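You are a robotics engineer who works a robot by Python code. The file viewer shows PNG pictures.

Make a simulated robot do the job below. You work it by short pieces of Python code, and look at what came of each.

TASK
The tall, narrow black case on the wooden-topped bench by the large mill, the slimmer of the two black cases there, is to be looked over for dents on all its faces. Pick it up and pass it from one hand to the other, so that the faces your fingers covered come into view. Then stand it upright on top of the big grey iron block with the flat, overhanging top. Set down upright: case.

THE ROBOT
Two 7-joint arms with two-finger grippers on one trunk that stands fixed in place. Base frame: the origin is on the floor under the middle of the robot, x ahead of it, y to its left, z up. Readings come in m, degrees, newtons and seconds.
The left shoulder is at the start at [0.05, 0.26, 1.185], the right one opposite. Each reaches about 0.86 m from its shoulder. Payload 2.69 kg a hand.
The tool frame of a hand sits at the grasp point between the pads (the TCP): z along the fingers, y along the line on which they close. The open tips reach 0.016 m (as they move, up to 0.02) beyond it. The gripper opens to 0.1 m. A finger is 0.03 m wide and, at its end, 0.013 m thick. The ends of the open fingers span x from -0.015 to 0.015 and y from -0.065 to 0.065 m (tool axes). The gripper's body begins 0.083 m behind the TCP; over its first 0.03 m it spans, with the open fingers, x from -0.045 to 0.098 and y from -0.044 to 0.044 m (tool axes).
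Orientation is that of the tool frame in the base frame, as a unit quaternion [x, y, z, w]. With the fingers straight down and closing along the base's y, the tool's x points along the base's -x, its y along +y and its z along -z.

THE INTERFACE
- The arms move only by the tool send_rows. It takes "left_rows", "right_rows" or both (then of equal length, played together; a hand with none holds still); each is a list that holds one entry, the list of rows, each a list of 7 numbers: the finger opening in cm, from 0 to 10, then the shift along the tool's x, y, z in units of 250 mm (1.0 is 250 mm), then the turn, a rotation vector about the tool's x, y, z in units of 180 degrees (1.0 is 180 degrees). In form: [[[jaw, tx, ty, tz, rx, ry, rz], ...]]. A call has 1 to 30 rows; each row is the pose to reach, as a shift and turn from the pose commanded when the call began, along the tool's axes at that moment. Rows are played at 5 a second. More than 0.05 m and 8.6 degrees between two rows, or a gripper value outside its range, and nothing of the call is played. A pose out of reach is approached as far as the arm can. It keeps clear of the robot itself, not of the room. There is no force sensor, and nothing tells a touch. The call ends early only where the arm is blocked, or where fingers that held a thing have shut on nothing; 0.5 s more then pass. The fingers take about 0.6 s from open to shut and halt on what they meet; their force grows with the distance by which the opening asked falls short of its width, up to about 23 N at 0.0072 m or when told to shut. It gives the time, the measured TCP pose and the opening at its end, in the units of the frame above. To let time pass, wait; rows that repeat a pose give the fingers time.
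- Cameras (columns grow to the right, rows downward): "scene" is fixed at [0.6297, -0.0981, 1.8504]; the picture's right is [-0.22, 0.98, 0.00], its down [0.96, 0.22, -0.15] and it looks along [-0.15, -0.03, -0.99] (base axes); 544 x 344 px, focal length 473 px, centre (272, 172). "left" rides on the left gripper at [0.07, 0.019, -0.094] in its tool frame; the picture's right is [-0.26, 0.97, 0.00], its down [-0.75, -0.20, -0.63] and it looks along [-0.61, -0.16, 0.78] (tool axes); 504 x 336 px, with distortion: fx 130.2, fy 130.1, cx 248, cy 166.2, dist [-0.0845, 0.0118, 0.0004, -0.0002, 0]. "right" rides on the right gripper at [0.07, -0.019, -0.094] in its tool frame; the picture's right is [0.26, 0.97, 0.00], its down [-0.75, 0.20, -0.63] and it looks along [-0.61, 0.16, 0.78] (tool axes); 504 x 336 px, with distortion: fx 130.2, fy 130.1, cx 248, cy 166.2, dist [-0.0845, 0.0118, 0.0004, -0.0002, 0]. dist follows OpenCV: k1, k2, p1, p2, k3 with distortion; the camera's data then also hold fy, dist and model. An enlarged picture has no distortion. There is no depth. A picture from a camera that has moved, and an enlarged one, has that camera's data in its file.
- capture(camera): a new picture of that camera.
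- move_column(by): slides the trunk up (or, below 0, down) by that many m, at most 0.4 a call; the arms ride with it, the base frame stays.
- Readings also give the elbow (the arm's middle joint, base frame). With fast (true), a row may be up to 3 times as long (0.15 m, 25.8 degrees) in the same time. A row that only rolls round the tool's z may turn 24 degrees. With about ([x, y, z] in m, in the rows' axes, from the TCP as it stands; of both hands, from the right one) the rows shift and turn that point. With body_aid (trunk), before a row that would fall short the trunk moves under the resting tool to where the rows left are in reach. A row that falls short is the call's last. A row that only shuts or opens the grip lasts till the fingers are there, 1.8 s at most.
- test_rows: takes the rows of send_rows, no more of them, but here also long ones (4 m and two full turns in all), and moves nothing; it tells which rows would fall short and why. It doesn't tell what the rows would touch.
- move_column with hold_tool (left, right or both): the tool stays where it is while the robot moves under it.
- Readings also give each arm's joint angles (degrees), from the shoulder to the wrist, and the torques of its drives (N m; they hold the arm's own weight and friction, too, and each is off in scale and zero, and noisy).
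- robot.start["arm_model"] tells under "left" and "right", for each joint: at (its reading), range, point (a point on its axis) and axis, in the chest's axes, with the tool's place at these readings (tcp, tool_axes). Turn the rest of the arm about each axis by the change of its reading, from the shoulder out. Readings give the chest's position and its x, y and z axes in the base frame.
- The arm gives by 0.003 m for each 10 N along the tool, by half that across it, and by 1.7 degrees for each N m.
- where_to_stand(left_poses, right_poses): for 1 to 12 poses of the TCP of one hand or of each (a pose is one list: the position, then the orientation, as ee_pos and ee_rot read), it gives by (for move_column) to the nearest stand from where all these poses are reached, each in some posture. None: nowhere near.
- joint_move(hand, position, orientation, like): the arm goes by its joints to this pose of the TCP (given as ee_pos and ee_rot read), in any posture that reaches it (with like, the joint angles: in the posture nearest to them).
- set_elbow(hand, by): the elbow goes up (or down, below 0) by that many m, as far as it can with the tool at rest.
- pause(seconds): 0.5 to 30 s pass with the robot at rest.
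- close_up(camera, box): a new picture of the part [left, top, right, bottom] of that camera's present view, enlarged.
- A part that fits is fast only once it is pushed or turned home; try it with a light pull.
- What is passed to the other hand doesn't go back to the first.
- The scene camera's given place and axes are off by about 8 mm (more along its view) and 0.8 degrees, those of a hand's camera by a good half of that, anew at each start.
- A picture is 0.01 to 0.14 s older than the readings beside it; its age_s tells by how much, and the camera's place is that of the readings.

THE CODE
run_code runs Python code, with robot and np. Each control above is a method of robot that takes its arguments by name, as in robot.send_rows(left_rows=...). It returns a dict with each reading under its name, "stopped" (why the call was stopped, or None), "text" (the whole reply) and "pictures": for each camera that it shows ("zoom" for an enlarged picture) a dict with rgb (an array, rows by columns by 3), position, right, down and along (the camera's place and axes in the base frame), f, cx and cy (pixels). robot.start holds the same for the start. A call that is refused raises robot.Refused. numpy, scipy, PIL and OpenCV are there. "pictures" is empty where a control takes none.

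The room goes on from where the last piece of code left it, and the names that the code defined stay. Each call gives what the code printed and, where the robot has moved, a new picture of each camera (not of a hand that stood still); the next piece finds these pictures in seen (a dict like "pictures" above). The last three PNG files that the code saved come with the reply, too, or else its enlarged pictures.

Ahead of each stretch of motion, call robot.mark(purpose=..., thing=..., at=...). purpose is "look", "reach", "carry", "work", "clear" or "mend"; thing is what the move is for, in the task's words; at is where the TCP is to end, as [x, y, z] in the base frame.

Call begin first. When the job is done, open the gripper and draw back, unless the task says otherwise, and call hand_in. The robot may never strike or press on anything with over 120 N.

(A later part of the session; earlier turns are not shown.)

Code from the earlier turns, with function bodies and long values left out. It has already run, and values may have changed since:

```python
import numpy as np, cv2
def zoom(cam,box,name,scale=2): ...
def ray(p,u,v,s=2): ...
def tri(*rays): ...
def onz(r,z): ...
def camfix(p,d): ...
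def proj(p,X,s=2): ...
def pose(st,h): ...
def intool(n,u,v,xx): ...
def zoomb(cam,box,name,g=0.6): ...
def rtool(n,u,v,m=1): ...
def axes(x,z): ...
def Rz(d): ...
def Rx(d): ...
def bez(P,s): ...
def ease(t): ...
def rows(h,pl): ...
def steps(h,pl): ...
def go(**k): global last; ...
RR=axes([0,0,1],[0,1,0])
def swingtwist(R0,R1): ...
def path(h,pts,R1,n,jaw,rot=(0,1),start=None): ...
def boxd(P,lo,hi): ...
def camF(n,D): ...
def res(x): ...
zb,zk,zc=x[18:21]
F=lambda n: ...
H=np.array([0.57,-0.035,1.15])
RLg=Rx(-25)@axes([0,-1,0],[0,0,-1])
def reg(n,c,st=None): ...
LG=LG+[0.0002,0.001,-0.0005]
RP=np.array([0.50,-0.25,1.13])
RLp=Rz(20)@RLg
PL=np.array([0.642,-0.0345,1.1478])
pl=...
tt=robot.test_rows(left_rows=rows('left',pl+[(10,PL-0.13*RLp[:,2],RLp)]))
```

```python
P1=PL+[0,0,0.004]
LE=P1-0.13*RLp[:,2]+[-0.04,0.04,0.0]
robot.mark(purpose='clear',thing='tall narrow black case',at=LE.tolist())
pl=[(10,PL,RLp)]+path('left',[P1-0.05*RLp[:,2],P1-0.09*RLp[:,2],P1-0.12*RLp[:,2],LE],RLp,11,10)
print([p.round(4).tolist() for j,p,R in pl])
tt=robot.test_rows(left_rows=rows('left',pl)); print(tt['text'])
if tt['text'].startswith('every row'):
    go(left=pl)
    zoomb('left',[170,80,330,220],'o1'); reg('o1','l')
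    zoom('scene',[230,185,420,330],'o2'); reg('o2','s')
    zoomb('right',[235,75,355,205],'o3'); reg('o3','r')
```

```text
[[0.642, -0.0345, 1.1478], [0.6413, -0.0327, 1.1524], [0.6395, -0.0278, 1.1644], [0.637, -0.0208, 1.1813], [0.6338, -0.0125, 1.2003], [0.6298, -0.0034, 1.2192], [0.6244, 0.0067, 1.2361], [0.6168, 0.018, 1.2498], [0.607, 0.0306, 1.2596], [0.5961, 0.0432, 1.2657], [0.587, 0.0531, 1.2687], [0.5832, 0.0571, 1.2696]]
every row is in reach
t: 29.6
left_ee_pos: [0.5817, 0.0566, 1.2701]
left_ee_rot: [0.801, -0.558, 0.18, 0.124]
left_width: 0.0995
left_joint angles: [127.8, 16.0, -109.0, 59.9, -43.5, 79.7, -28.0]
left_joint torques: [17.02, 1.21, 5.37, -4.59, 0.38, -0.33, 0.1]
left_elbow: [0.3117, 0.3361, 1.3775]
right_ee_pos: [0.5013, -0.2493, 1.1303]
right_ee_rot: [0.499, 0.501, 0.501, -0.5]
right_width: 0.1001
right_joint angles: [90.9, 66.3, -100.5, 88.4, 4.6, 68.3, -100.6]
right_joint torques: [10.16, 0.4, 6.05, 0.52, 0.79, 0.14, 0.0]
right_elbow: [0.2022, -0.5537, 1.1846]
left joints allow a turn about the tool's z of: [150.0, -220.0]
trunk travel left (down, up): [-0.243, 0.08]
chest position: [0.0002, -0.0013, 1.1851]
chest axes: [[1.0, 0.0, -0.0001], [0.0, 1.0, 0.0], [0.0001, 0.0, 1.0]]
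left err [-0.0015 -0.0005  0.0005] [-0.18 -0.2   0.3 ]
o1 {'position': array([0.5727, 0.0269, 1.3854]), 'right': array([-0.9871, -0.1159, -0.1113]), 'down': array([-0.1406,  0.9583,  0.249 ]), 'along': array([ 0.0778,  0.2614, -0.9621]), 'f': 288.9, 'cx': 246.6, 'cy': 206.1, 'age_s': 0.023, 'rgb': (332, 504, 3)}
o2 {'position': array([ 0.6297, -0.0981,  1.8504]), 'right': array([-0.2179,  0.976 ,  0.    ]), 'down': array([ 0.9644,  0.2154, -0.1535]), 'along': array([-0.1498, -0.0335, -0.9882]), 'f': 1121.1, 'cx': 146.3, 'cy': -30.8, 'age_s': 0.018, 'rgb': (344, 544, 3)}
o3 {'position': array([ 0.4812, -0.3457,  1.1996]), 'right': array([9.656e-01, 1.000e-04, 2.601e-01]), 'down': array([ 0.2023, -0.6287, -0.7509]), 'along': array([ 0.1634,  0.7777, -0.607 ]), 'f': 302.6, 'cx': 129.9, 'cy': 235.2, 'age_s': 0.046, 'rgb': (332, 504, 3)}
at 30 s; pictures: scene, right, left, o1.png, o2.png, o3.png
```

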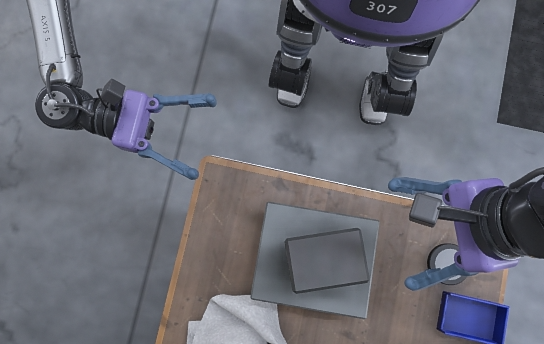

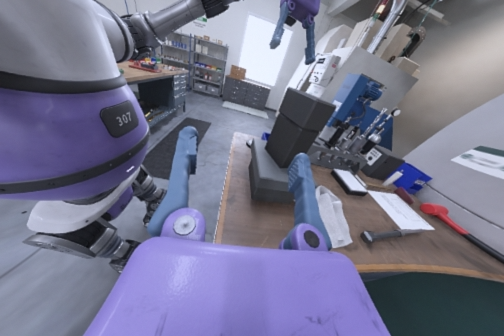

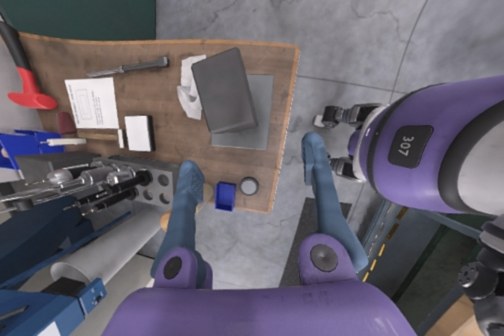

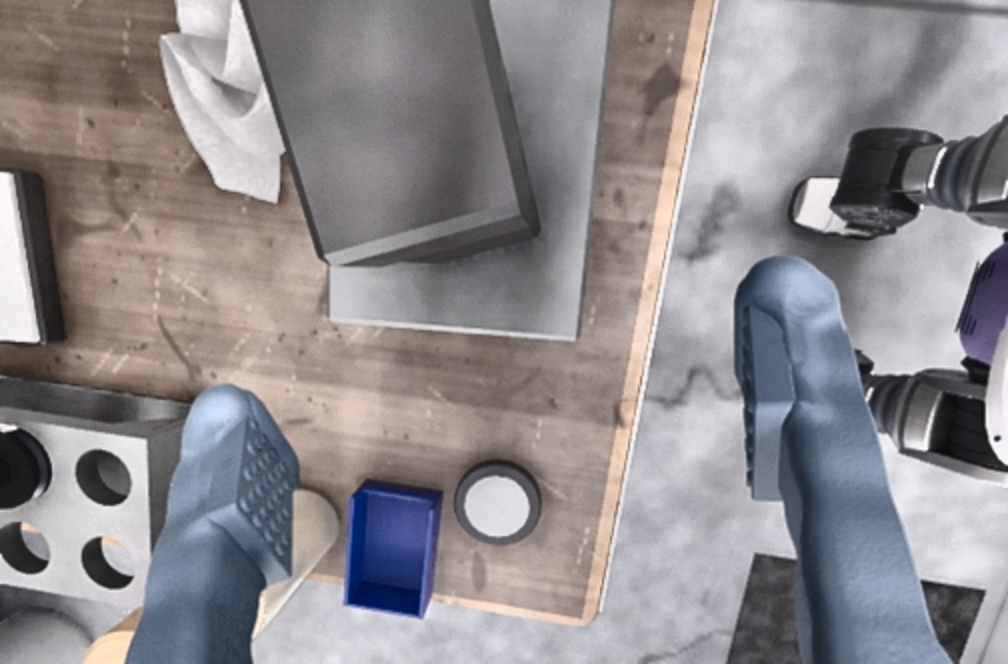

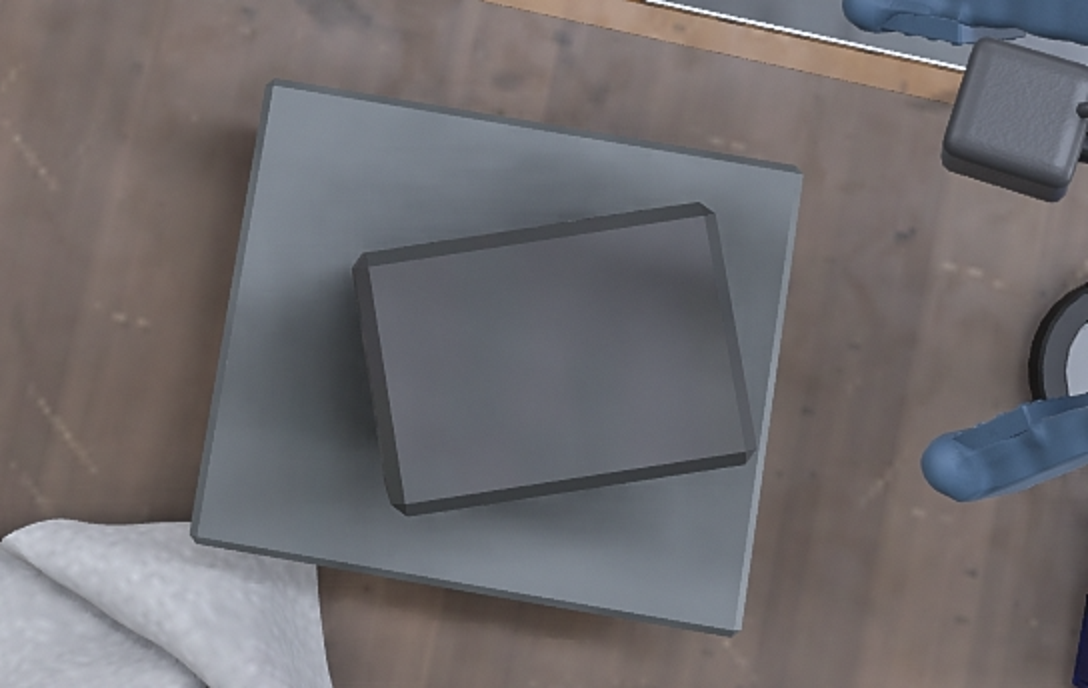

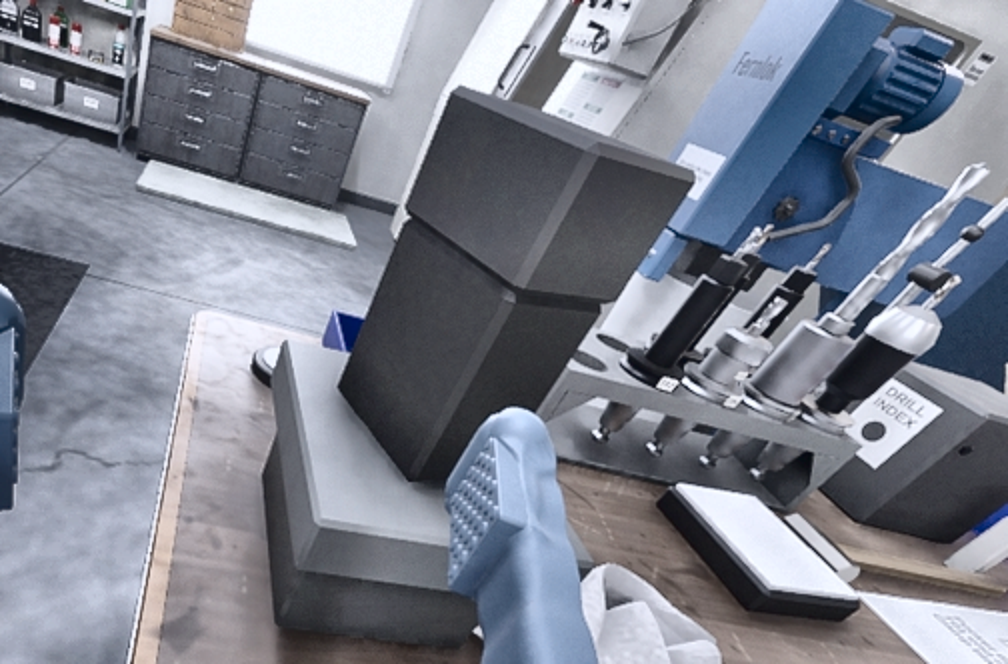

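```python
for a,b in [((369,266),(598,143)),((706,216),(461,87)),((405,503),(692,169))]:
    print(tri(ray(F('o2'),*a),ray(F('o3'),*b)))
print([onz(ray(F('o2'),*p),1.19) for p in [(369,266),(706,216),(745,451),(405,503)]])
print('bottom',[onz(ray(F('o3'),*p),1.006) for p in [(411,480),(339,388)]])
print('block',[onz(ray(F('o2'),*p),zk) for p in [(274,86),(794,174),(733,630),(199,537)]])
```

```text
(array([ 0.6257, -0.0827,  1.1883]), [0.0001, 0.0001])
(array([0.5918, 0.0073, 1.1884]), [0.0002, 0.0002])
(array([ 0.6865, -0.0588,  1.189 ]), [0.0008, 0.0008])
[array([ 0.6257, -0.0827,  1.19  ]), array([0.5917, 0.0071, 1.19  ]), array([0.653 , 0.0299, 1.19  ]), array([ 0.6871, -0.0594,  1.19  ])]
bottom [array([ 0.6262, -0.0807,  1.006 ]), array([0.592 , 0.0079, 1.006 ])]
block [array([ 0.5685, -0.1258,  1.0035]), array([0.5593, 0.0667, 1.0035]), array([0.7225, 0.0751, 1.0035]), array([ 0.7319, -0.1173,  1.0035])]
at 30 s; pictures: none, as the robot has not moved
```

Request:
hand_in()

```text
Handed in.
```

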